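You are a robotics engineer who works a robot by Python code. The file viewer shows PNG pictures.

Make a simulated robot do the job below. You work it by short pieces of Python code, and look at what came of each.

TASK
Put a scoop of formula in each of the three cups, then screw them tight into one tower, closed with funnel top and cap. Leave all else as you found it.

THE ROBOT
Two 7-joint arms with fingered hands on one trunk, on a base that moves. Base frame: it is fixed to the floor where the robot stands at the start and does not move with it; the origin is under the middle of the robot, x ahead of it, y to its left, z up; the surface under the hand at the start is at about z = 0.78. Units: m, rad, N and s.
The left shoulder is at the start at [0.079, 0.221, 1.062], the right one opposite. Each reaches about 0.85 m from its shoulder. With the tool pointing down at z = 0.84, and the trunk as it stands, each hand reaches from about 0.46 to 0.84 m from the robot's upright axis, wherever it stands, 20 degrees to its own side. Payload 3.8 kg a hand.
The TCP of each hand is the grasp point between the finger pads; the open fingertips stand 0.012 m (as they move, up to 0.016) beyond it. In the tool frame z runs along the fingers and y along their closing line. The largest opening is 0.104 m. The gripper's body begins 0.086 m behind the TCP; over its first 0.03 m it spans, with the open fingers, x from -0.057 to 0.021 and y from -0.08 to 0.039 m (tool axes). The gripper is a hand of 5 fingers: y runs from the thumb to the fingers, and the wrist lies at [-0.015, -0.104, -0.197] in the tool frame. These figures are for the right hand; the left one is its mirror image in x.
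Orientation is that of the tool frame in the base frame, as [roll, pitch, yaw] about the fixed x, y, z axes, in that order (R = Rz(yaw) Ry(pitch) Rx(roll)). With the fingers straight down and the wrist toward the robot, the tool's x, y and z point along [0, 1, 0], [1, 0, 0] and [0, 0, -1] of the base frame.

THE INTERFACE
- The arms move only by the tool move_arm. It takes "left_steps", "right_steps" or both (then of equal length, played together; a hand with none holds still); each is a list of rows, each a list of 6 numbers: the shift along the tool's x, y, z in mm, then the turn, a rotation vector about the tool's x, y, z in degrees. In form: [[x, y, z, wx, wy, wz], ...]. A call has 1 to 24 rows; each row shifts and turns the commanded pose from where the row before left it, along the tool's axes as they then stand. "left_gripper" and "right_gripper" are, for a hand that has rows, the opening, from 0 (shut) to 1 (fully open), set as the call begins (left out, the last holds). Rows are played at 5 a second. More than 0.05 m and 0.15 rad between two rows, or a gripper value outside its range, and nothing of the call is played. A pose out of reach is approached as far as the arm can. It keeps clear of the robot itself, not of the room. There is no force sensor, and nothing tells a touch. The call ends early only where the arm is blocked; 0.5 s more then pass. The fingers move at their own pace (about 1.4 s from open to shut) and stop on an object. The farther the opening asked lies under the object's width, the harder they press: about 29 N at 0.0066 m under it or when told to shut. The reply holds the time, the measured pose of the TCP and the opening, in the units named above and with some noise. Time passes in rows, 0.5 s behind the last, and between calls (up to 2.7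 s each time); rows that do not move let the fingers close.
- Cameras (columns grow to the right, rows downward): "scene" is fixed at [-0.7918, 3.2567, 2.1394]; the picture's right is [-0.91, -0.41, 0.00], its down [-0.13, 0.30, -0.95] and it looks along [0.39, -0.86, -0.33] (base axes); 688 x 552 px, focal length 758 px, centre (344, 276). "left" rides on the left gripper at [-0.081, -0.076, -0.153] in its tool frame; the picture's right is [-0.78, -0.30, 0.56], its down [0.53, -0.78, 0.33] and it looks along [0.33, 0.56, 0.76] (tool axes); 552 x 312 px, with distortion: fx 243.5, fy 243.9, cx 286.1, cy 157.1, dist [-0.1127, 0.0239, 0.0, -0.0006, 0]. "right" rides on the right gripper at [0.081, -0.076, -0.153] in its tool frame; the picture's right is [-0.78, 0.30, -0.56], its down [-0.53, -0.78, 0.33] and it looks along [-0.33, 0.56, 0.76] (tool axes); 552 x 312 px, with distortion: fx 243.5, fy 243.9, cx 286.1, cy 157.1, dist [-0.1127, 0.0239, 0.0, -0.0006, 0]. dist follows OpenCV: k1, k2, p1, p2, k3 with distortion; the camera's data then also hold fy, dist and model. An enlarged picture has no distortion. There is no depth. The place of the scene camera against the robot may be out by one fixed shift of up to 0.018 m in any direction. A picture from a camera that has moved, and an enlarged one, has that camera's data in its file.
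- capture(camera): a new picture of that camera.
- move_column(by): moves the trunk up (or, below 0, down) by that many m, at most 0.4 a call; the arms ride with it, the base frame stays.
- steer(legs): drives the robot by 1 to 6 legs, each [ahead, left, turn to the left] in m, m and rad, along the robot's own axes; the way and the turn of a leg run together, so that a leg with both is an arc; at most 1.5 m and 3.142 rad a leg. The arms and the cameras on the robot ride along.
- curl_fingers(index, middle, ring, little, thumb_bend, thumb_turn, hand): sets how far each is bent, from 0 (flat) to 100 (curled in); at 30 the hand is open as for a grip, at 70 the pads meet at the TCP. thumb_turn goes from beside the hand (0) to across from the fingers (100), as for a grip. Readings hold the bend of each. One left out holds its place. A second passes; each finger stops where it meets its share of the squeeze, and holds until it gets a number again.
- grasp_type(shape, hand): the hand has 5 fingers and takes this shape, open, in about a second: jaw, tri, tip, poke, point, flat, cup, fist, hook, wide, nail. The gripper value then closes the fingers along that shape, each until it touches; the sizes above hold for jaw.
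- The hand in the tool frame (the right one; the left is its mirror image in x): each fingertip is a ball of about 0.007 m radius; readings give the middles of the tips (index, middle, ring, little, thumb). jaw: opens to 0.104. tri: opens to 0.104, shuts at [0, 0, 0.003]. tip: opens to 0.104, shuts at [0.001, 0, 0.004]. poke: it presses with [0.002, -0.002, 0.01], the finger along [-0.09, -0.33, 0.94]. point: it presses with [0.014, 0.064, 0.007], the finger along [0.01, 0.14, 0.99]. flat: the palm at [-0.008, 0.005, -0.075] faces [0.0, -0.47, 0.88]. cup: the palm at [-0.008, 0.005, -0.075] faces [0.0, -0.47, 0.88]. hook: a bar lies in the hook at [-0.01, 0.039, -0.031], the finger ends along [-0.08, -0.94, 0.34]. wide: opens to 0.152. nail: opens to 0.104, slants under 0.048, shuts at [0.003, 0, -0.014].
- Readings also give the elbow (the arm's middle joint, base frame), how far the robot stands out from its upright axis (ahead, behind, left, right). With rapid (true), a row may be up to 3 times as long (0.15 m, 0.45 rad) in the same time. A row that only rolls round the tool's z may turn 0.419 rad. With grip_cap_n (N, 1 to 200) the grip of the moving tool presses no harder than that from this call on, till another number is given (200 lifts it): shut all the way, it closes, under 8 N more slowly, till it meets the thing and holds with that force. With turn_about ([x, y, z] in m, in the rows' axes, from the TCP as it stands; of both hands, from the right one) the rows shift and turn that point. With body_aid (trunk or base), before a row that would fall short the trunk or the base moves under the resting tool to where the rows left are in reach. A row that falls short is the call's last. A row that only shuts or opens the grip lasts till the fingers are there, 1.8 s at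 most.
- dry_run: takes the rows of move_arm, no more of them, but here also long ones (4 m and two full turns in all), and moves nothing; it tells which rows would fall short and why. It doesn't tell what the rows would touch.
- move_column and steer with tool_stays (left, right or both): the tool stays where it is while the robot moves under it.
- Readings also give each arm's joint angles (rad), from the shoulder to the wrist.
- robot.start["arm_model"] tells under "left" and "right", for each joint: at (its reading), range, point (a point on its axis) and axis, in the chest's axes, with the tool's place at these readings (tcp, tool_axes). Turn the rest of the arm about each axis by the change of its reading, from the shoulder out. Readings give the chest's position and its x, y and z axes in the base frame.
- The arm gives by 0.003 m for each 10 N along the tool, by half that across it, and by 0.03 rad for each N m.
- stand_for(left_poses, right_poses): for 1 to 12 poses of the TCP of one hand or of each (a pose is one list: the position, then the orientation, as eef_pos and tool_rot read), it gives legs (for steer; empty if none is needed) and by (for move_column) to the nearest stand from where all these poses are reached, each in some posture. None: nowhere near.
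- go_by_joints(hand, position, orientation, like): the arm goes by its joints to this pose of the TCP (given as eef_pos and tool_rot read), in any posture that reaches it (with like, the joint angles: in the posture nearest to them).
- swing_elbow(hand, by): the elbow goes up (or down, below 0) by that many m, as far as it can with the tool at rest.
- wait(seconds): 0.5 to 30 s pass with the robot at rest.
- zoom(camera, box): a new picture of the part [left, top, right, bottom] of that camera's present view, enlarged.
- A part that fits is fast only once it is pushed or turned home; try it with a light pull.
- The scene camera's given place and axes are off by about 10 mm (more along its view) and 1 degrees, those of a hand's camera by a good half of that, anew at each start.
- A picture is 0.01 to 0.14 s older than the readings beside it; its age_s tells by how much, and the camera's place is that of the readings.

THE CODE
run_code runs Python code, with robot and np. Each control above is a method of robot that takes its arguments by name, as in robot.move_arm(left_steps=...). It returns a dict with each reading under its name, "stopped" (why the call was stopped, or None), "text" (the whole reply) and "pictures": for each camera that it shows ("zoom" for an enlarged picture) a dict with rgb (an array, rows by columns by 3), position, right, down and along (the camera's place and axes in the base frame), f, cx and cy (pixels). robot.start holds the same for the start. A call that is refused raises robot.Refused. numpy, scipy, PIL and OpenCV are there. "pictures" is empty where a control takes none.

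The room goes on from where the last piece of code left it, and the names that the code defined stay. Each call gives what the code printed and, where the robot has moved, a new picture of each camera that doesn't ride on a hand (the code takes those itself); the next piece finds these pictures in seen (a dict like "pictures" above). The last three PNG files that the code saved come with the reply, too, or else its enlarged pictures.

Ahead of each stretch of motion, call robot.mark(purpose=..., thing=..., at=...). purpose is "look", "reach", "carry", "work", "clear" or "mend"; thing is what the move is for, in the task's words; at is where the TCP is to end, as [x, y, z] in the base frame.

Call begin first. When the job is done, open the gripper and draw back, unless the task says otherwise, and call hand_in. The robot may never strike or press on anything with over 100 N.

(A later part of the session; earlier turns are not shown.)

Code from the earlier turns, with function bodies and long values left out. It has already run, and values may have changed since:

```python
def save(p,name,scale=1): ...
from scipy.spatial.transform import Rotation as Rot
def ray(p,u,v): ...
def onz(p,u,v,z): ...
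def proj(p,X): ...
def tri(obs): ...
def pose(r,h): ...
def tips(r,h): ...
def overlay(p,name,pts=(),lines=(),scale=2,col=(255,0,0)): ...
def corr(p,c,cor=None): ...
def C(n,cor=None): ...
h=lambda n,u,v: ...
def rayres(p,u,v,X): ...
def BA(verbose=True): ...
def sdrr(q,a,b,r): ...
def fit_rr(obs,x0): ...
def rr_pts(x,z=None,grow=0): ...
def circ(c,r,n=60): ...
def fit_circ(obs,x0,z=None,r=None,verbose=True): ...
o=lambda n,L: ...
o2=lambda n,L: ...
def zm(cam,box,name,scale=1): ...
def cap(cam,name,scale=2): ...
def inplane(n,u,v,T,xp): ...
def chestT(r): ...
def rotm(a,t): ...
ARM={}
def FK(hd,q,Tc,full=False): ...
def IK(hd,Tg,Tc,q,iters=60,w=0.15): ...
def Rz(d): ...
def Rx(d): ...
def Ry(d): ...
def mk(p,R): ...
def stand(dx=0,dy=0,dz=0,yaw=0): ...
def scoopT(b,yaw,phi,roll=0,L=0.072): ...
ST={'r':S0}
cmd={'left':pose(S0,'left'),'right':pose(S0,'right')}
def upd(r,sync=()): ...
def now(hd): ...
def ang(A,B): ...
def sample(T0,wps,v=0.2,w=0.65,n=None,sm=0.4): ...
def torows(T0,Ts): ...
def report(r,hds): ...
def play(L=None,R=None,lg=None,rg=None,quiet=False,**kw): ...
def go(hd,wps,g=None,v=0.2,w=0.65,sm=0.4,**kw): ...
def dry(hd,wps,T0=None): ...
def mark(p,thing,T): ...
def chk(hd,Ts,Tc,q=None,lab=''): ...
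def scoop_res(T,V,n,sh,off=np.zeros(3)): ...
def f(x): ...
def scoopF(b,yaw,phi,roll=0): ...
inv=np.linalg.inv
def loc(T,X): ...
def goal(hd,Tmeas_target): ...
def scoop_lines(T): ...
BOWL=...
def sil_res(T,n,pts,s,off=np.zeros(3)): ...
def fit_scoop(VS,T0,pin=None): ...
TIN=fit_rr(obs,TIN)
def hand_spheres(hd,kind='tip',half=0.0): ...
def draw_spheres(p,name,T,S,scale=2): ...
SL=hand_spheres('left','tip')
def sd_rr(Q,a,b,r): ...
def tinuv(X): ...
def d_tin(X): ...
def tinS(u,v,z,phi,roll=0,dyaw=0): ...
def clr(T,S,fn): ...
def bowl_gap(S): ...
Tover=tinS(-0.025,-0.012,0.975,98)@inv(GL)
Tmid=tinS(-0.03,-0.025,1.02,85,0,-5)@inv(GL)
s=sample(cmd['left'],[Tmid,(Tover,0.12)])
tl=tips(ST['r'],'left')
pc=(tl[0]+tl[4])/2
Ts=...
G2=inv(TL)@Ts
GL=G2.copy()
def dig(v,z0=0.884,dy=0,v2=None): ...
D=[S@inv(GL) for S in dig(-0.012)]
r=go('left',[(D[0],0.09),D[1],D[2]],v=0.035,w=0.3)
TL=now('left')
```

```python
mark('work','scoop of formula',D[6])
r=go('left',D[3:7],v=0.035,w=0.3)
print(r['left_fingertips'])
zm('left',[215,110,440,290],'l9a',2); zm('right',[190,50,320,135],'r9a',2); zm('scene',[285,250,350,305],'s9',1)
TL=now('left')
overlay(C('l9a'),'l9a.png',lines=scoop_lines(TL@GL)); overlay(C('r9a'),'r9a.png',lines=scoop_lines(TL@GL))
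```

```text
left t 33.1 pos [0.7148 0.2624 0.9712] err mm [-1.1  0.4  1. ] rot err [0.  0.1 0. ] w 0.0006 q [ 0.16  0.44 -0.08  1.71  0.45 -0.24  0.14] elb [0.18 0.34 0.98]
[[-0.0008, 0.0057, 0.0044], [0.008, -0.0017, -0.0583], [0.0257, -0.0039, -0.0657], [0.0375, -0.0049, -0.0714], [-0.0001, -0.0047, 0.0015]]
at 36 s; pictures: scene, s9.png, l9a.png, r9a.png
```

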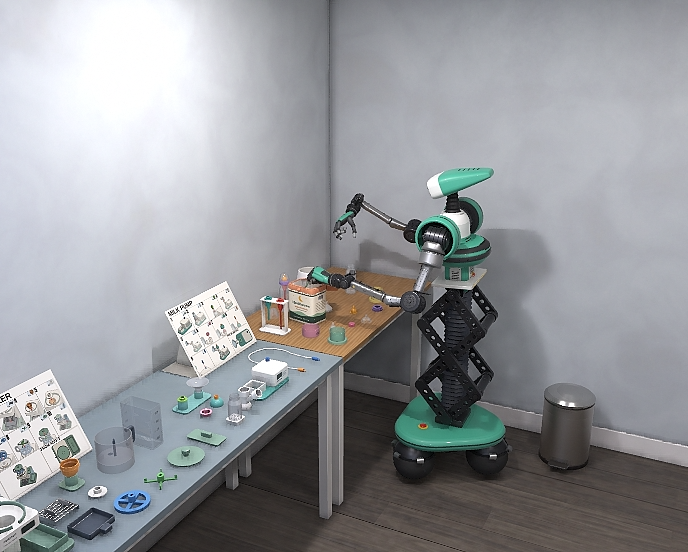

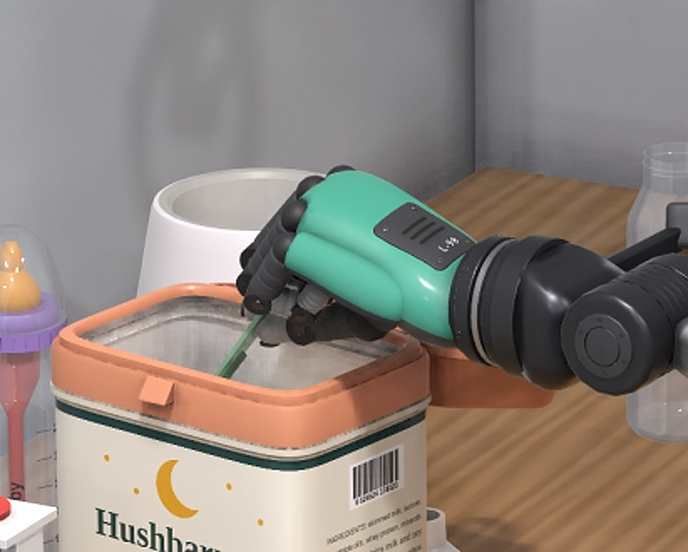

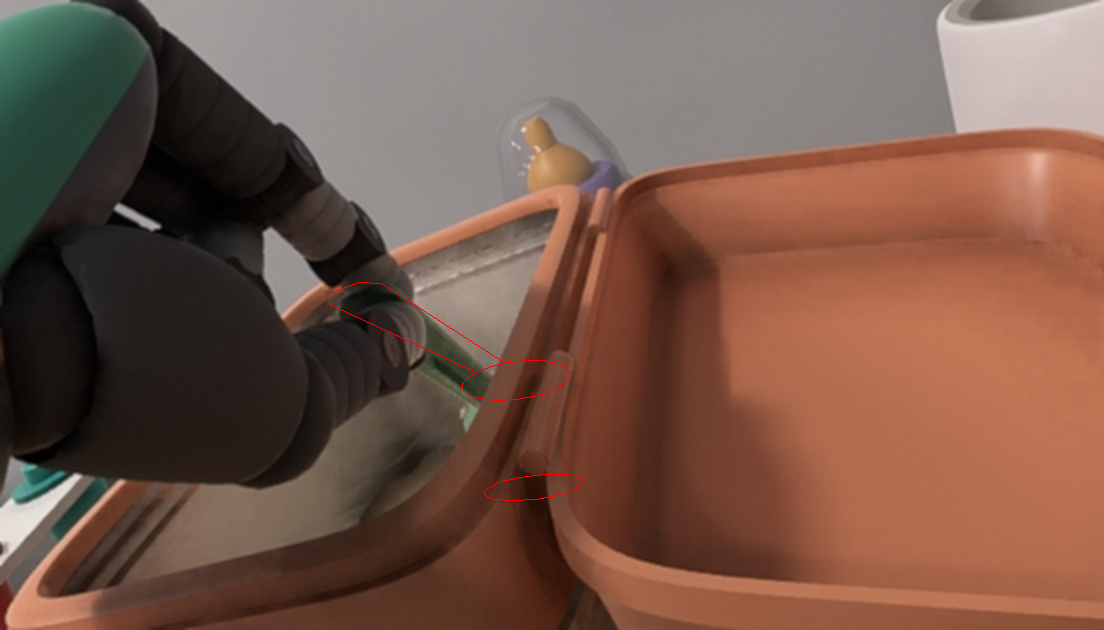

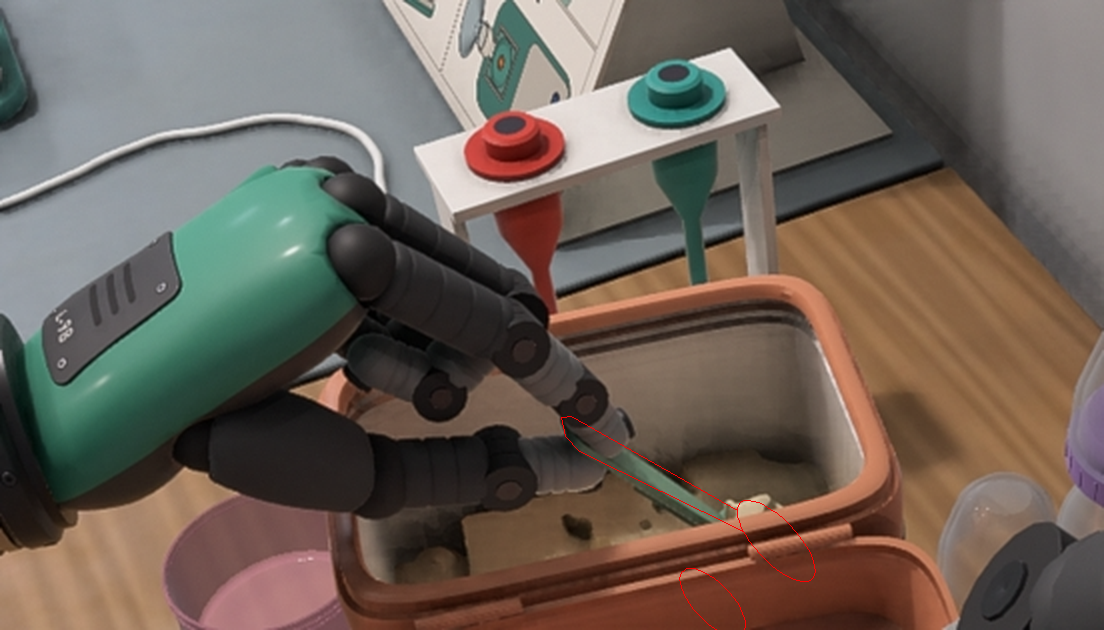

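```python
mark('work','scoop of formula',D[-1])
r=go('left',D[7:],v=0.05,w=0.35)
print(r['left_fingertips'])
zm('left',[255,165,375,260],'l10a',2); zm('right',[240,35,320,95],'r10a',2); zm('scene',[285,255,325,290],'s10',1)
```

```text
left t 38.8 pos [0.6938 0.267  1.0163] err mm [-0.7 -0.3  1.6] rot err [-0.1  0.1 -0. ] w 0.0011 q [ 0.1   0.44 -0.13  1.59  0.46  0.46  0.18] elb [0.16 0.34 0.97]
[[-0.0008, 0.0057, 0.0044], [0.008, -0.0017, -0.0583], [0.0257, -0.0039, -0.0657], [0.0375, -0.0049, -0.0714], [0.0004, -0.0061, 0.0028]]
at 39 s; pictures: scene, l10a.png, r10a.png, s10.png
```

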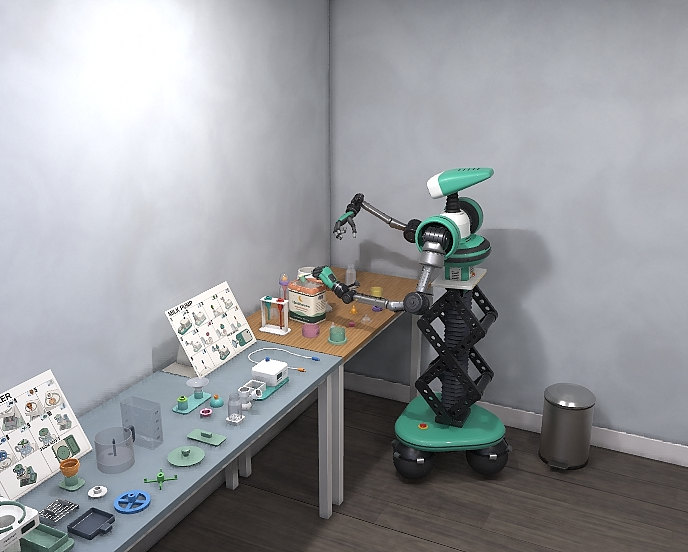

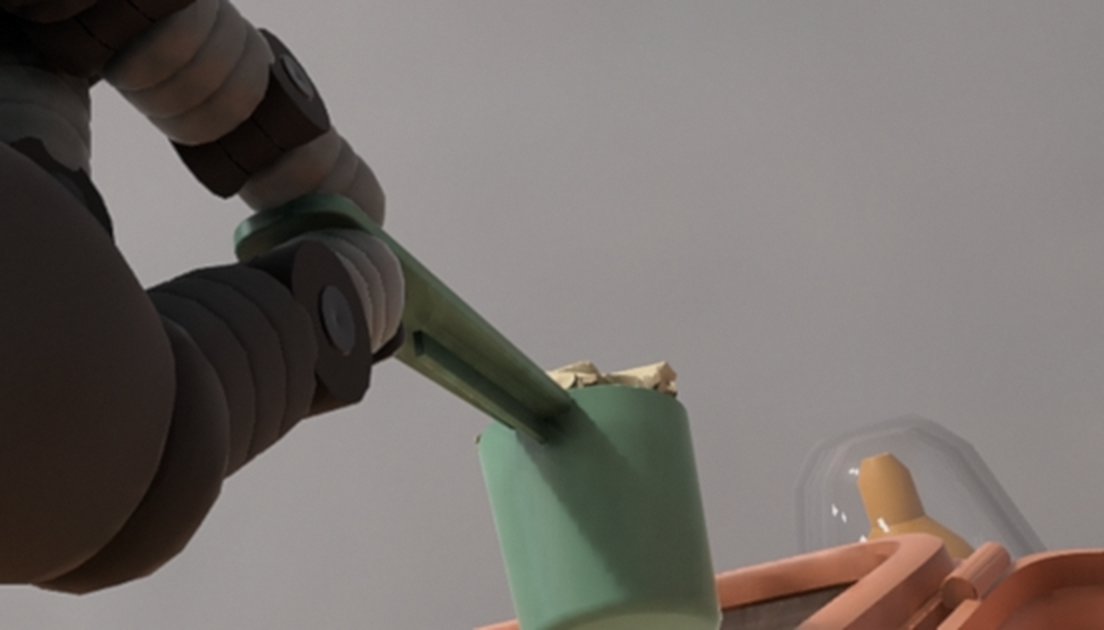

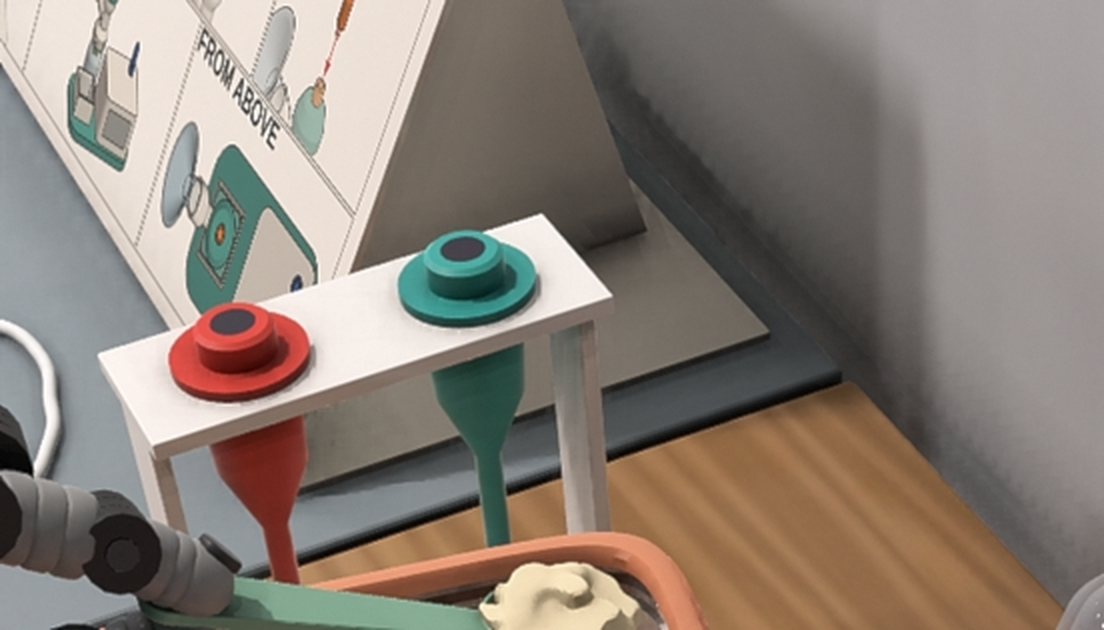

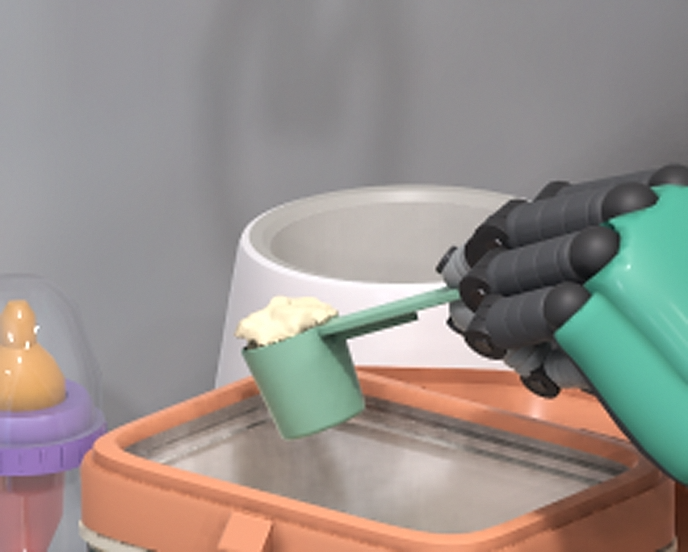

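```python
zm('right',[245,75,315,125],'r10b',2); zm('left',[265,185,385,280],'l10b',2)
```

```text
at 39 s; pictures: r10b.png, l10b.png
```

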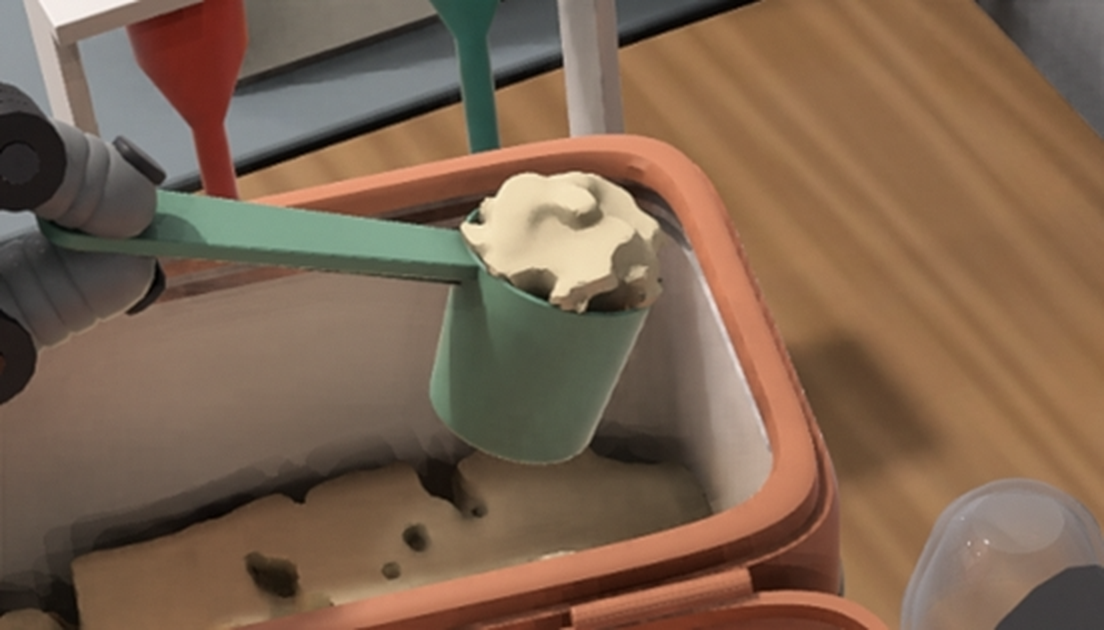

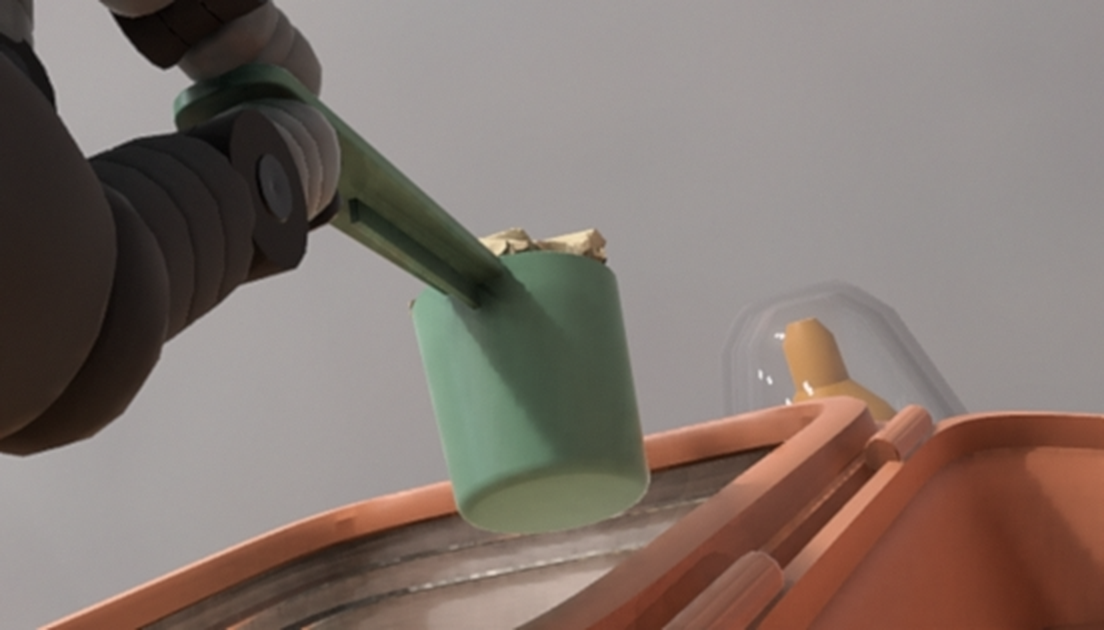

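```python
TL=now('left'); tl=tips(ST['r'],'left'); pc=(tl[0]+tl[4])/2
Ts=fit_scoop({'l10b':dict(sil=[(412,310),(430,400),(457,505),(490,528),(540,534),(600,522),(648,485),(632,370),(615,275),(590,259),(545,251)],s=2),
 'r10b':dict(sil=[(447,300),(431,385),(440,420),(490,453),(545,464),(585,448),(615,380),(646,312)],j1=(462,231),j2=(481,265),s=2),
 's10':dict(sil=[(243,351),(260,390),(281,433),(320,434),(365,410),(355,365)],s=1)},TL@GL,pin=(pc,np.array([-0.0014,-0.0013,-0.0693]),np.array([0.002,0.001,0.002])))
G2=inv(TL)@Ts; print(G2[:3,3],Rot.from_matrix(G2[:3,:3]).as_rotvec(degrees=True),'pinch in scoop',loc(Ts,pc)); GL=G2
PINK=fit_circ(o('s_pink',[(206,210),(489,210),(348,154),(348,263),(250,249),(450,247),(260,167),(440,169)])+o('z7',[(136,175),(150,115),(240,59),(275,76),(297,130),(280,195),(240,232),(190,243),(150,220)])+o2('l1c',[(87,310),(120,180),(200,100),(275,82),(360,110),(410,185),(425,280),(390,400),(320,470),(240,492),(150,462),(100,390)]),[0.63,0.44,0.83,0.04])
GREEN=fit_circ(o('s_green',[(217,193),(470,193),(343,143),(343,241),(260,229),(430,228),(260,157),(425,156)])+o('z8',[(222,69),(260,80),(295,125),(305,175),(292,225),(180,85),(155,115)])+o2('r4a',[(345,38),(385,47),(397,70),(375,105),(330,128),(305,52)]),[0.49,0.45,0.84,0.035])
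YE=fit_circ(o('z6',[(415,240),(400,200),(370,176),(330,168),(290,178),(240,215),(212,270),(207,305),(413,290)])+o2('s4',[(883,805),(915,777),(990,766),(1065,777),(1101,806),(1065,835),(990,846),(915,834)]),[0.52,-0.13,0.85,0.032])
ZT=0.782
OBS={'pink':[*PINK[:2],0.041,0.824],'green':[*GREEN[:2],0.036,0.839],'green_sk':[*GREEN[:2],0.044,0.795],'yellow':[*YE[:2],0.031,0.845],'yellow_sk':[*YE[:2],0.039,0.795],
 'cap':[0.4998,0.2625,0.015,0.798],'gteat':[0.562,0.3345,0.018,0.82],'cteat':[0.458,0.186,0.026,0.822],'oteat':[0.559,0.100,0.018,0.819],'ring':[0.465,0.026,0.026,0.803],
 'bottle':[0.69,-0.165,0.026,0.945],'warmer':[0.84,0.02,0.066,0.94],'bottle2':[0.875,0.21,0.03,0.985],'funnel':[0.6985,0.123,0.035,0.83],
 'rack1':[0.755,0.445,0.04,0.95],'rack2':[0.80,0.445,0.04,0.95],'rack3':[0.84,0.445,0.04,0.95]}
def d_cyl(X,c):
    a=np.hypot(X[:,0]-c[0],X[:,1]-c[1])-c[2]; b=X[:,2]-c[3]; return np.hypot(np.maximum(a,0),np.maximum(b,0))+np.minimum(np.maximum(a,b),0)
def d_table(X):
    a=(0.335+0.104*np.minimum(X[:,1],0.6))-X[:,0]; b=X[:,2]-ZT; return np.hypot(np.maximum(a,0),np.maximum(b,0))+np.minimum(np.maximum(a,b),0)
def dists(X,skip=()):
    D_={k:d_cyl(X,c) for k,c in OBS.items() if k not in skip}
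    if 'tin' not in skip: D_['tin']=d_tin(X)
    if 'table' not in skip: D_['table']=d_table(X)
    return D_
def arm_spheres(pts):
    S=[list(pts[5])+[0.047],list(pts[3])+[0.06]]
    for t in np.linspace(0.1,0.9,7): S.append(list(pts[3]*(1-t)+pts[5]*t)+[0.045-0.018*t])
    return np.array(S)
def clearance(hd,Ts,S,skip=(),extra=None,arm=True,q=None,show=True):
    q=np.array(ST['r'][hd+'_joint angles']) if q is None else q; Tc=chestT(ST['r']); out=[]; mm=9; bad=0
    for T in Ts:
        X=np.c_[S[:,:3]@T[:3,:3].T+T[:3,3],S[:,3]]; lab=['h']*len(X)
        if extra is not None: X=np.r_[X,np.c_[extra[:,:3]@T[:3,:3].T+T[:3,3],extra[:,3]]]; lab+=['o']*len(extra)
        if arm:
            q,e,m,pts=IK(hd,T,Tc,q,iters=14,w=0.02); A=arm_spheres(pts); X=np.r_[X,A]; lab+=['a']*len(A); mm=min(mm,m); bad=max(bad,e)
        best=min(((float((d-X[:,3]).min()),k,int((d-X[:,3]).argmin())) for k,d in dists(X[:,:3],skip).items()))
        out.append('%d:%s/%s%d'%(best[0]*1000,best[1],lab[best[2]],best[2]))
    if show: print(' '.join(out),'| margin %.2f err %.3f'%(mm,bad))
    return q
def scoop_extra(G): return np.c_[BOWL[::4]@G[:3,:3].T+G[:3,3],np.zeros(len(BOWL[::4]))]
def pour(c,yaw,rolls=(0,40,75,110,150),phis=(34,33,31,28,25),hs=(0.040,0.036,0.024,0.020,0.020),lat=(0.0,0.002,0.005,0.005,0.002)):
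    return [scoopF(list(np.array(c[:2])+Rz(yaw)[:2,:2]@[0.002,l])+[c[2]+hh_],yaw,ph,ro) for ro,ph,hh_,l in zip(rolls,phis,hs,lat)]
Pp=[S@inv(GL) for S in pour(PINK,-8)]
W=[tinS(0.025,0.005,1.015,22)@inv(GL),scoopF([0.655,0.40,1.01],-10,24)@inv(GL),scoopF([0.632,0.434,0.94],-8,30)@inv(GL),Pp[0]]
s=sample(cmd['left'],W,v=0.12); q=clearance('left',s,SL,extra=scoop_extra(GL))
s2=sample(Pp[0],Pp[1:],w=0.6); q=clearance('left',s2,SL,extra=scoop_extra(GL),q=q); print(q)
dry('left',W+Pp[1:])
```

```text
rms 0.6647031975724825 offs [ 0.0003  0.0015  0.001  -0.0004 -0.001  -0.0023  0.      0.0001 -0.0003]
[ 0.0049 -0.0134  0.0711] [12.8097  3.6696  5.8216] pinch in scoop [-0.0001 -0.0019 -0.0689]
[0.6279 0.4329 0.8234 0.0408] [-0.7 -0.2 -0.2 -0.6 -1.1  0.4 -0.2 -1.2  0.1  0.9 -1.1 -0.4  1.9  3.   0.6 -1.1 -0.6  0.5  1.   0.4 -0.4  0.  -0.3  0.   0.4 -0.2 -0.8 -0.2  0.4]
[0.4876 0.4469 0.8374 0.0354] [ 0.2 -0.8 -0.2 -0.3 -0.1 -0.4 -0.2 -1.2 -0.   0.   0.4  1.2  0.3 -0.  -0.2  1.3 -0.1  0.  -0.5 -0.1 -0.3]
[ 0.5228 -0.1075  0.8415  0.031 ] [ 0.2  0.6 -0.1 -0.4 -0.2  0.7  0.1 -0.6 -0.8 -0.7  0.1  0.8  0.3 -0.3  0.   0.9  0.2]
23:tin/h53 34:tin/h53 28:tin/o91 21:tin/o103 16:tin/o105 16:tin/o106 21:tin/o95 37:tin/o95 54:tin/o95 63:tin/o83 63:rack1/o80 68:rack1/o80 58:pink/o105 33:pink/o105 15:pink/o105 8:pink/o105 | margin 0.73 err 0.000
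7:pink/o105 7:pink/o105 7:pink/o106 6:pink/o106 6:pink/o106 6:pink/o94 6:pink/o95 5:pink/o95 4:pink/o95 4:pink/o95 4:pink/o95 4:pink/o95 5:pink/o95 6:pink/o83 5:pink/o83 4:pink/o83 4:pink/o83 4:pink/o83 5:pink/o83 6:pink/o83 7:pink/o83 8:pink/o83 9:pink/o83 9:pink/o83 | margin 0.67 err 0.000
[ 0.4484  1.367  -0.698   1.4802 -1.2118  1.0222  0.0821]
left dry: every row is in reach
left fingertips at the last pose, as now bent (base frame): [[0.564, 0.442, 0.871], [0.522, 0.449, 0.918], [0.521, 0.437, 0.932], [0.52, 0.428, 0.942], [0.57, 0.447, 0.88]]
at 39 s; pictures: scene
```

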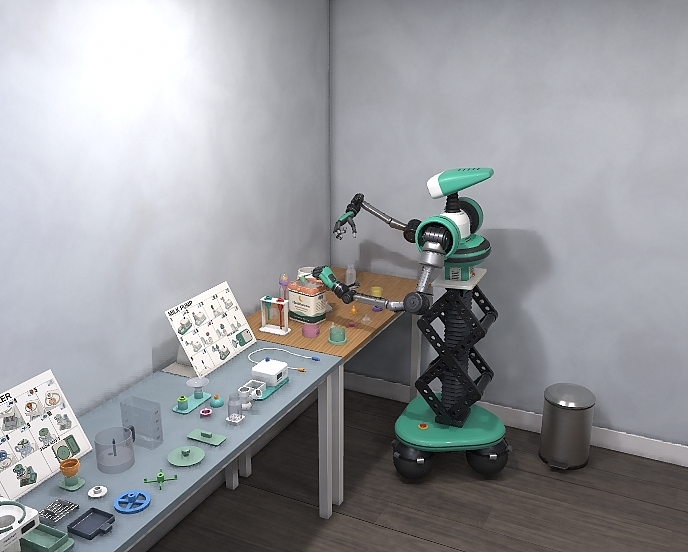

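```python
q=clearance('left',s[-6:]+s2[::2],SL)
mark('carry','scoop of formula',Pp[0])
s=sample(cmd['left'],W[:3]+[(Pp[0],0.08)],v=0.11,sm=0.6)
r=play(L=s)
zm('left',[245,175,405,300],'l11a',2); zm('scene',[295,300,345,345],'s11',1)
TL=now('left'); overlay(C('l11a'),'l11a.png',lines=scoop_lines(TL@GL)+[circ(PINK,PINK[3])]); overlay(C('s11'),'s11.png',lines=scoop_lines(TL@GL)+[circ(PINK,PINK[3])],scale=1)
```

```text
93:green/a78 85:green/h70 68:green/h70 49:green/h70 35:green/h69 29:green/h69 29:green/h69 34:green/h69 39:green/h53 41:green/h53 43:green/h53 46:green/h53 50:green/h50 49:green/h3 42:green/h3 37:green/h5 32:green/h5 28:green/h5 | margin 0.67 err 0.000
left t 43.3 pos [0.5692 0.4428 0.903 ] err mm [0.2 1.3 1.2] rot err [ 0.2  0.1 -0.1] w 0.0007 q [-0.32  0.79  0.03  1.44  0.49  0.76  0.45] elb [0.07 0.43 1.04]
at 43 s; pictures: scene, l11a.png, s11.png
```

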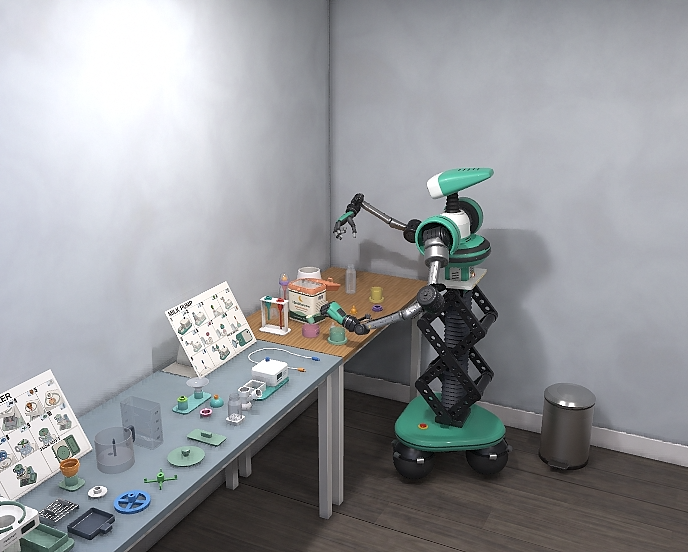

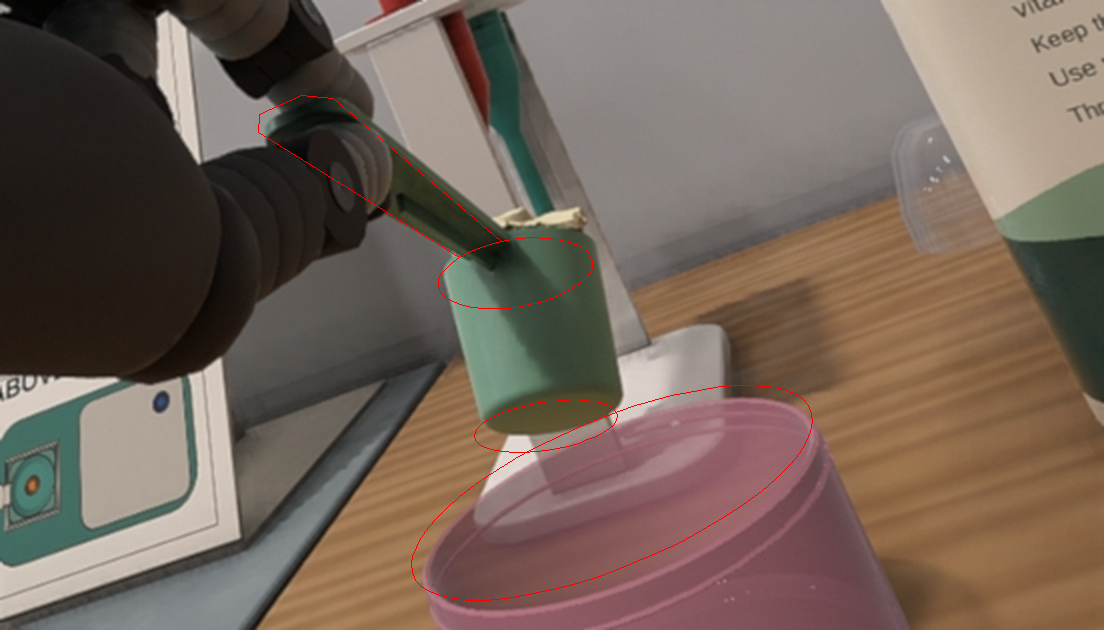

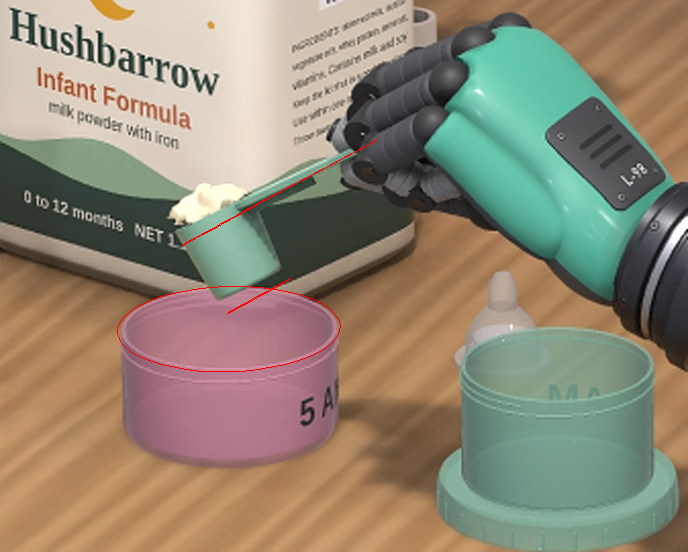

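```python
Pp=[mk([0,0,-0.003],np.eye(3))@S@inv(GL) for S in pour(PINK,-8)]
mark('work','scoop of formula into pink cup',Pp[-1])
s=sample(cmd['left'],Pp[1:],w=0.62,sm=0.4); print(len(s))
r=play(L=s)
cap('left','l12'); zm('scene',[295,300,345,345],'s12',1); zm('right',[180,100,260,160],'r12',1)
```

```text
24
left t 48.7 pos [0.5651 0.4449 0.8738] err mm [-1.2  0.3  0.6] rot err [-0.1  0.2 -0.1] w 0.0008 q [ 0.43  1.36 -0.67  1.48 -1.22  1.03  0.08] elb [0.17 0.5  1.17]
at 49 s; pictures: scene, l12.png, s12.png, r12.png
```

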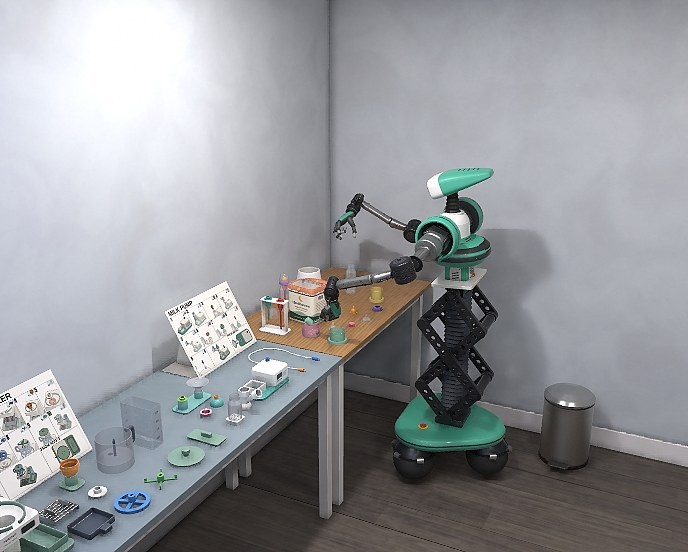

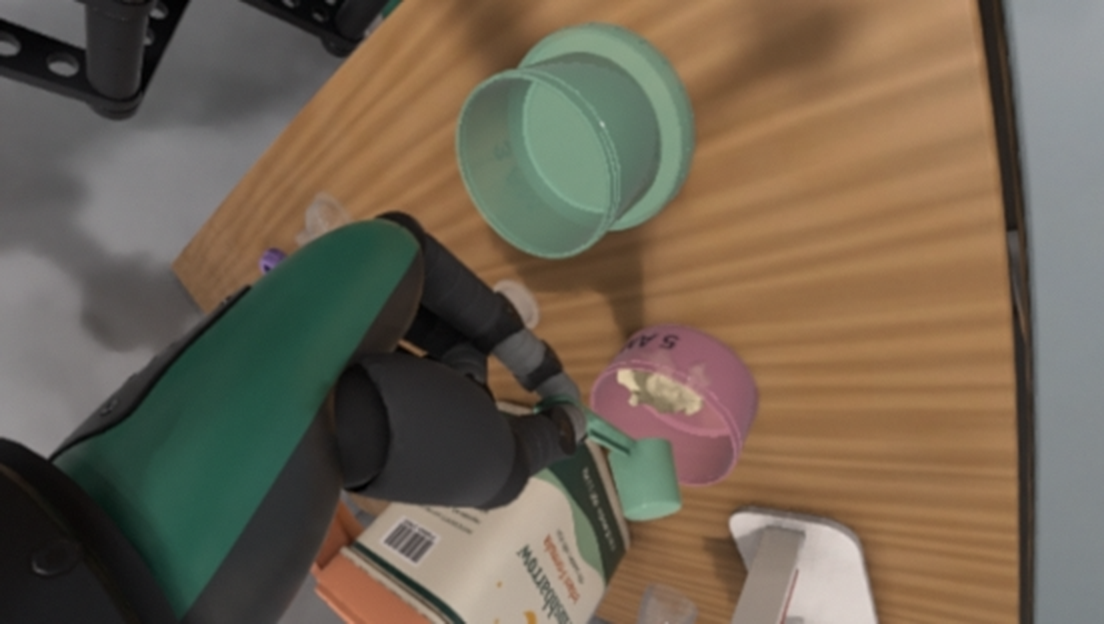

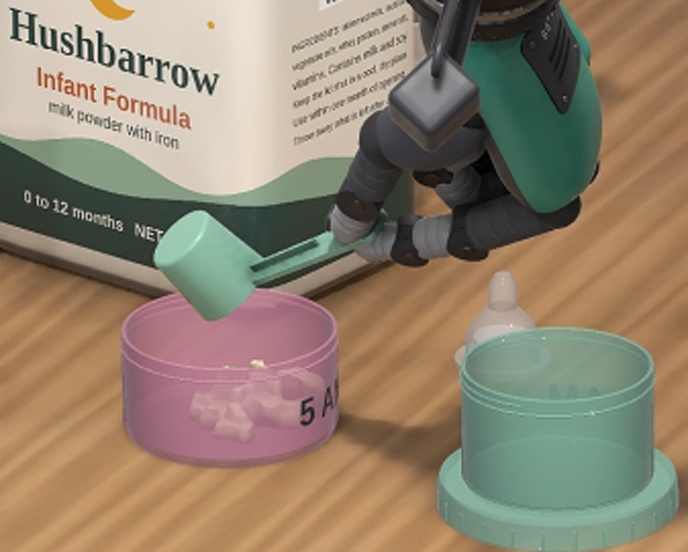

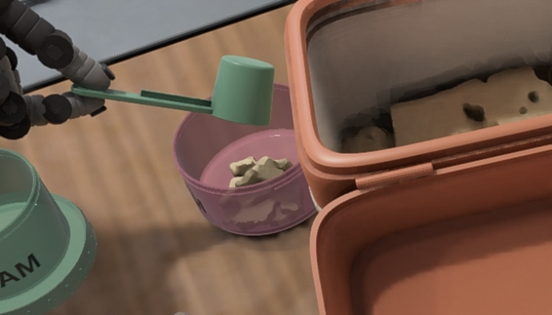

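```python
zm('left',[215,0,360,135],'l12a',2); zm('left',[285,155,390,250],'l12b',2)
Wb=[scoopF([0.628,0.433,0.88],-8,30,100)@inv(GL),scoopF([0.62,0.425,0.965],-10,40,45)@inv(GL)]
s=sample(cmd['left'],Wb,v=0.15,w=0.72); clearance('left',s,SL,extra=scoop_extra(GL))
mark('carry','scoop',Wb[-1])
r=play(L=s)
q=proj(corr(robot.capture(camera='right')['pictures']['right'],'right'),(now('left')@GL)[:3,3])[0]; print(q)
zm('right',[q[0]-40,q[1]-25,q[0]+40,q[1]+25],'r13',1)
```

```text
8:pink/o83 11:pink/o83 16:pink/o83 21:pink/o83 27:pink/o83 33:pink/o83 40:pink/o83 50:pink/o83 62:pink/o83 72:pink/o95 76:rack1/o80 78:rack1/o80 79:rack1/o80 81:rack1/o80 82:rack1/o80 | margin 0.75 err 0.000
left t 52.4 pos [0.5642 0.4364 1.0122] err mm [-0.5 -0.4  1.8] rot err [ 0.1  0.3 -0. ] w 0.0007 q [-0.15  1.69 -0.49  1.5   0.69  1.06  0.3 ] elb [0.15 0.51 1.25]
[194.0597  85.9826]
at 52 s; pictures: scene, l12a.png, l12b.png, r13.png
```

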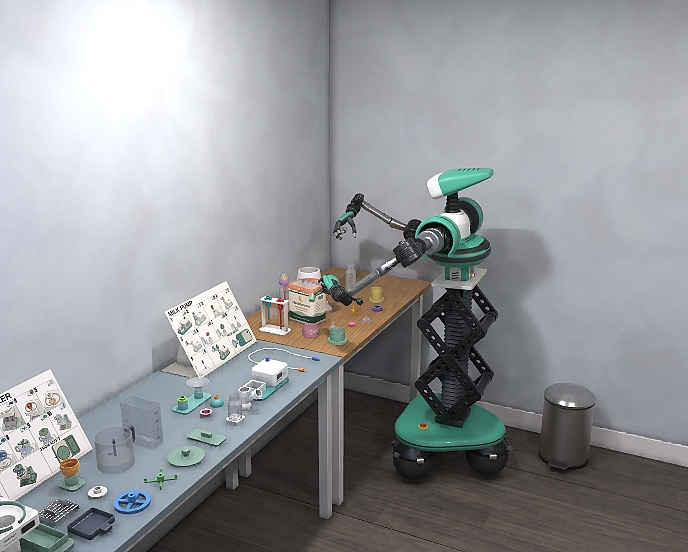

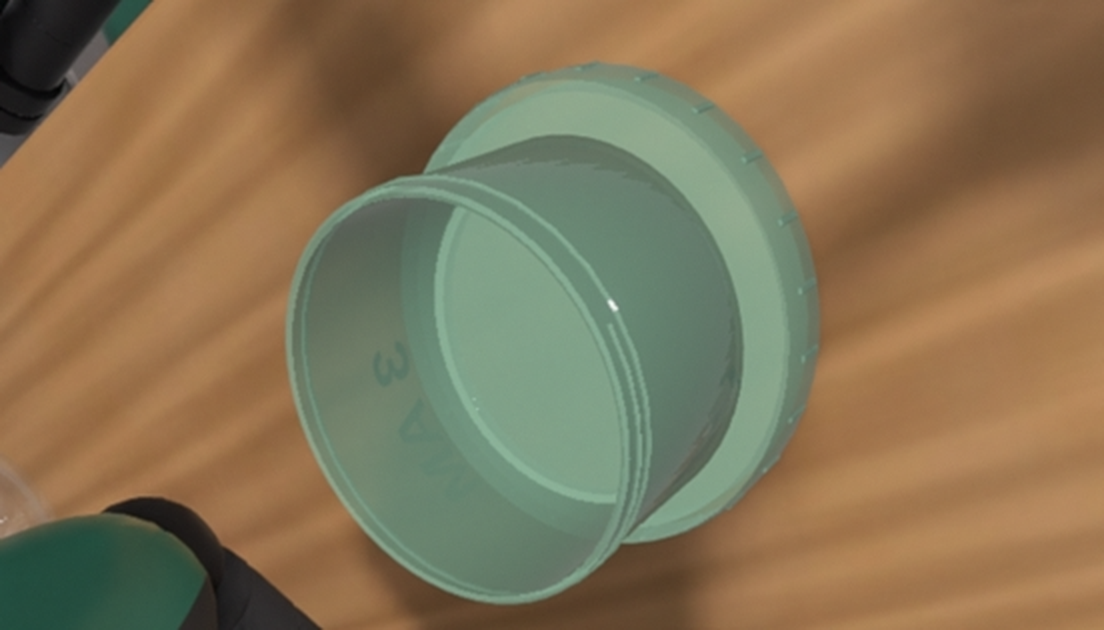

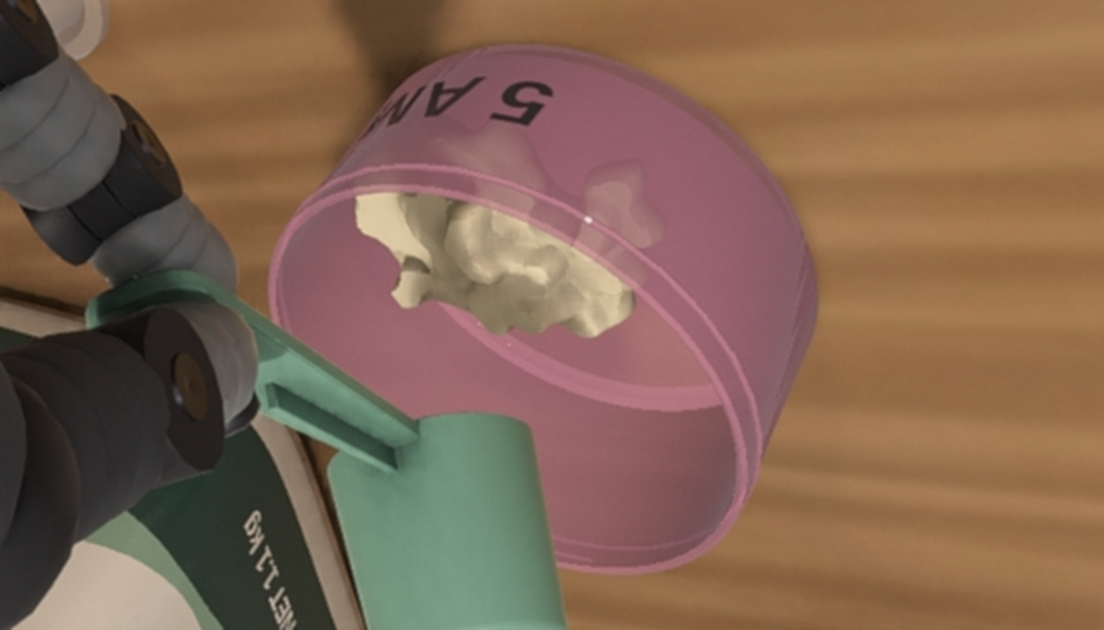

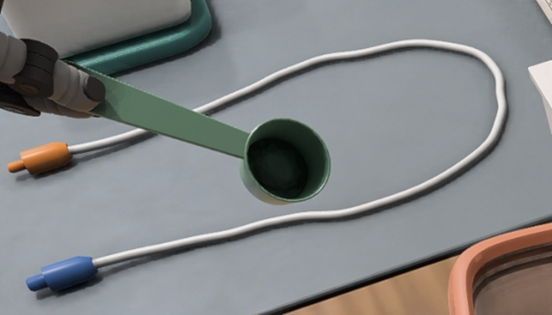

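```python
GL_load=GL.copy(); GL_free=mk([0.002,-0.0075,0.0712],Rot.from_rotvec([8,1.5,10],degrees=True).as_matrix()); GL=GL_free
v=0.012
D=[S@inv(GL) for S in dig(v)]
Tover=tinS(-0.025,v,0.975,98)@inv(GL); Tmid=tinS(-0.03,v+0.025,1.02,80,10)@inv(GL)
s=sample(cmd['left'],[Tmid,(Tover,0.12)]); q=clearance('left',s,SL,extra=scoop_extra(GL))
clearance('left',sample(Tover,D,v=0.05,w=0.4),SL,q=q)
dry('left',[Tmid,Tover]+D)
```

```text
80:tin/o82 70:tin/o82 55:tin/o82 40:tin/o83 28:tin/o83 21:tin/o82 25:tin/o94 27:tin/o93 30:tin/o93 27:tin/o92 18:tin/o93 14:tin/o105 13:tin/o105 | margin 0.00 err 0.155
75:tin/h0 69:tin/h0 60:tin/h0 52:tin/h0 44:tin/h0 38:tin/h0 32:tin/h0 28:tin/h0 27:tin/h1 25:tin/h26 20:tin/h26 17:tin/h26 15:tin/h29 12:tin/h30 10:tin/h30 8:tin/h30 9:tin/h30 7:tin/h53 5:tin/h53 5:tin/h53 5:tin/h53 6:tin/h53 7:tin/h53 9:tin/h53 13:tin/h53 17:tin/h53 18:tin/h53 | margin 0.00 err 0.203
left dry: left hand would fall short: row 2 (row 2: joint 5, 7 at its end (1 is at the shoulder); short by 0.004 m and 0.035 rad; another posture of the arm reaches the last pose; with body_aid the robot looks for a place from which the rows are in reach)
left fingertips at the last pose, as now bent (base frame): [[0.702, 0.289, 1.02], [0.644, 0.313, 1.023], [0.64, 0.331, 1.019], [0.638, 0.344, 1.017], [0.699, 0.29, 1.009]]
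at 52 s; pictures: scene
```

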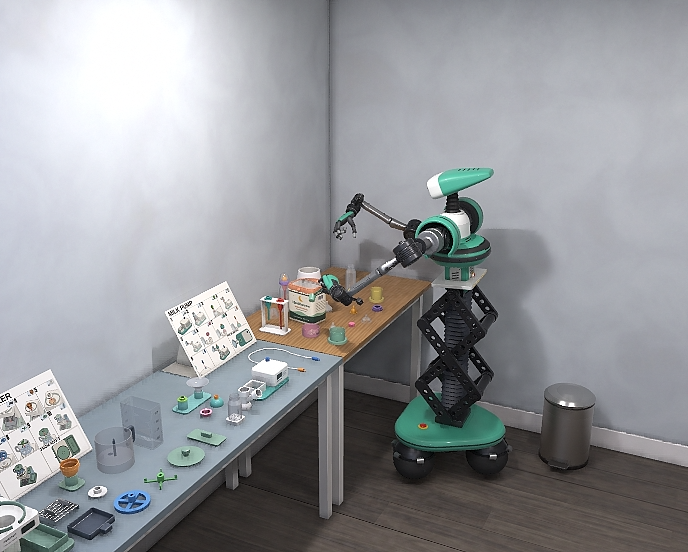

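```python
for lab,W in [('via level',[scoopF([0.68,0.36,1.03],-14,30,0)@inv(GL),tinS(-0.02,v,1.03,55)@inv(GL),Tover]),
              ('via sup',[scoopF([0.66,0.38,1.03],-14,35,-15)@inv(GL),tinS(-0.02,v,1.03,60,-15)@inv(GL),Tover]),
              ('via yaw',[scoopF([0.66,0.38,1.03],0,35,0)@inv(GL),tinS(-0.02,v,1.03,65,0,15)@inv(GL),Tover])]:
    print(lab); dry('left',W+D)
Tc=chestT(ST['r']); qn=np.array(ST['r']['left_joint angles'])
Thi=tinS(-0.025,v,1.02,95)@inv(GL)
qg,e,m,pts=IK('left',Thi,Tc,[0.87,0.45,-0.29,1.53,0.46,-1.62,0.26],w=0); print(qg,e)
Ts_=[FK('left',qn+(qg-qn)*t,Tc) for t in np.linspace(0,1,12)]
print(np.array([(T@GL)[:3,3] for T in Ts_])); clearance('left',Ts_,SL,extra=scoop_extra(GL),arm=False)
```

```text
via level
left dry: left hand would fall short: row 3, 4, 5, 6, 12, 13 (row 3: joint 2, 5 at its end (1 is at the shoulder); short by 0.029 m and 0.349 rad; another posture of the arm reaches the last pose; with body_aid the robot looks for a place from which the rows are in reach)
left fingertips at the last pose, as now bent (base frame): [[0.702, 0.289, 1.02], [0.643, 0.313, 1.023], [0.64, 0.331, 1.019], [0.638, 0.344, 1.017], [0.699, 0.29, 1.009]]
via sup
left dry: left hand would fall short: row 2, 3, 4, 5, 6, 12, 13 (row 2: joint 2, 5 at its end (1 is at the shoulder); short by 0.012 m and 0.035 rad; another posture of the arm reaches the last pose; with body_aid the robot looks for a place from which the rows are in reach)
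left fingertips at the last pose, as now bent (base frame): [[0.702, 0.289, 1.02], [0.644, 0.313, 1.022], [0.64, 0.331, 1.019], [0.638, 0.344, 1.017], [0.699, 0.29, 1.009]]
via yaw
left dry: left hand would fall short: row 2, 3, 4, 5, 6, 7 (row 2: joint 5 at its end (1 is at the shoulder); short by 0.057 m and 0.262 rad; another posture of the arm reaches the last pose; with body_aid the robot looks for a place from which the rows are in reach)
left fingertips at the last pose, as now bent (base frame): [[0.702, 0.289, 1.02], [0.644, 0.313, 1.023], [0.64, 0.331, 1.019], [0.638, 0.344, 1.017], [0.699, 0.29, 1.009]]
[ 0.9016  0.5029 -0.2016  1.5463  0.5813 -1.5893  0.1272] 3.374619017680969e-16
[[0.6188 0.4193 0.9691]
 [0.6601 0.4437 0.9616]
 [0.6946 0.4649 0.956 ]
 [0.7219 0.4801 0.9515]
 [0.7425 0.4871 0.9477]
 [0.7566 0.4844 0.9451]
 [0.7647 0.4711 0.9447]
 [0.7666 0.4476 0.9479]
 [0.7618 0.4152 0.9563]
 [0.7497 0.3762 0.9708]
 [0.7294 0.3335 0.9921]
 [0.7005 0.2906 1.02  ]]
84:rack1/o80 40:rack1/o80 12:rack1/o81 0:rack1/o82 -6:rack1/o84 -11:rack1/o84 -16:rack1/o83 -23:rack1/o94 -12:rack1/o93 20:rack1/o79 13:tin/o81 47:tin/o93 | margin 9.00 err 0.000
at 52 s; pictures: scene
```

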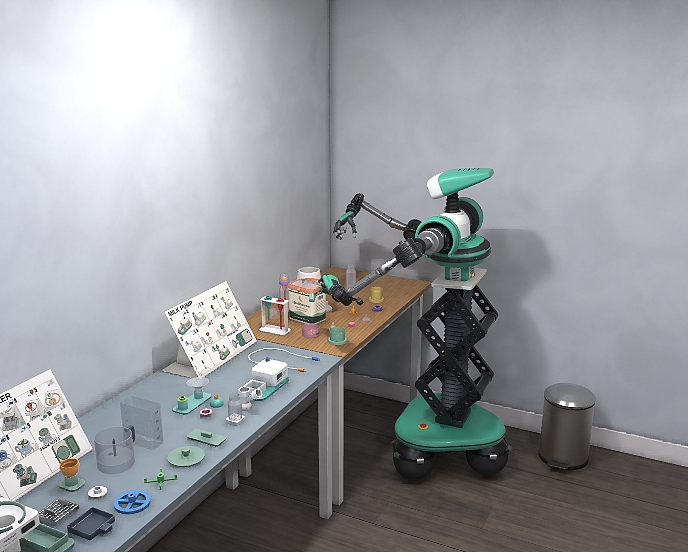

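```python
def swing(hd,q,T,zt,Tc):
    A=ARM[hd]; q=np.array(q,float); path=[q.copy()]
    for it in range(200):
        Tn,axs,pts=FK(hd,q,Tc,True)
        if abs(pts[3][2]-zt)<0.004: break
        J=np.r_[np.cross(axs,Tn[:3,3]-pts).T,0.3*axs.T]; nv=np.linalg.svd(J)[2][-1]
        dz=(FK(hd,q+1e-3*nv,Tc,True)[2][3][2]-pts[3][2]); q2=q+0.03*nv*np.sign(dz)*np.sign(zt-pts[3][2])
        if np.any(q2<A['lo']) or np.any(q2>A['hi']): break
        q,_,_,_=IK(hd,T,Tc,q2,iters=3,w=0); path.append(q.copy())
    return q,path
def track(hd,q,Ts,Tc,w=0.0):
    Q=[];E=[]
    for T in Ts: q,e,m,pts=IK(hd,T,Tc,q,iters=12 if w else 4,w=w); Q.append(np.r_[q,pts[3][2],e])
    return np.array(Q)
for zt in [1.15,1.05,1.0,0.97]:
    q1,path=swing('left',qn,cmd['left'],zt,Tc); Q=track('left',q1,sample(cmd['left'],[Tmid,Tover]+D,v=0.05,w=0.2),Tc)
    print(zt,np.round(q1,2),'-> over',np.round(Q[len(Q)//2],2),'end',np.round(Q[-1],2),'maxerr',Q[:,-1].max().round(3))
```

```text
1.15 [ 2.1   1.66 -2.56  1.5   0.41  0.98  0.46] -> over [ 0.91  0.71 -0.55  1.46 -2.35  1.33  3.    1.1   0.14] end [ 0.22 -0.09  0.44  1.52 -1.03  0.68  1.24  0.95  0.  ] maxerr 0.208
1.05 [ 2.1   1.66 -2.56  1.5   0.41  0.98  0.46] -> over [ 0.91  0.71 -0.55  1.46 -2.35  1.33  3.    1.1   0.14] end [ 0.22 -0.09  0.44  1.52 -1.03  0.68  1.24  0.95  0.  ] maxerr 0.208
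1.0 [ 2.1   1.66 -2.56  1.5   0.41  0.98  0.46] -> over [ 0.91  0.71 -0.55  1.46 -2.35  1.33  3.    1.1   0.14] end [ 0.22 -0.09  0.44  1.52 -1.03  0.68  1.24  0.95  0.  ] maxerr 0.208
0.97 [ 2.1   1.66 -2.56  1.5   0.41  0.98  0.46] -> over [ 0.91  0.71 -0.55  1.46 -2.35  1.33  3.    1.1   0.14] end [ 0.22 -0.09  0.44  1.52 -1.03  0.68  1.24  0.95  0.  ] maxerr 0.208
at 52 s; pictures: none, as the robot has not moved
```

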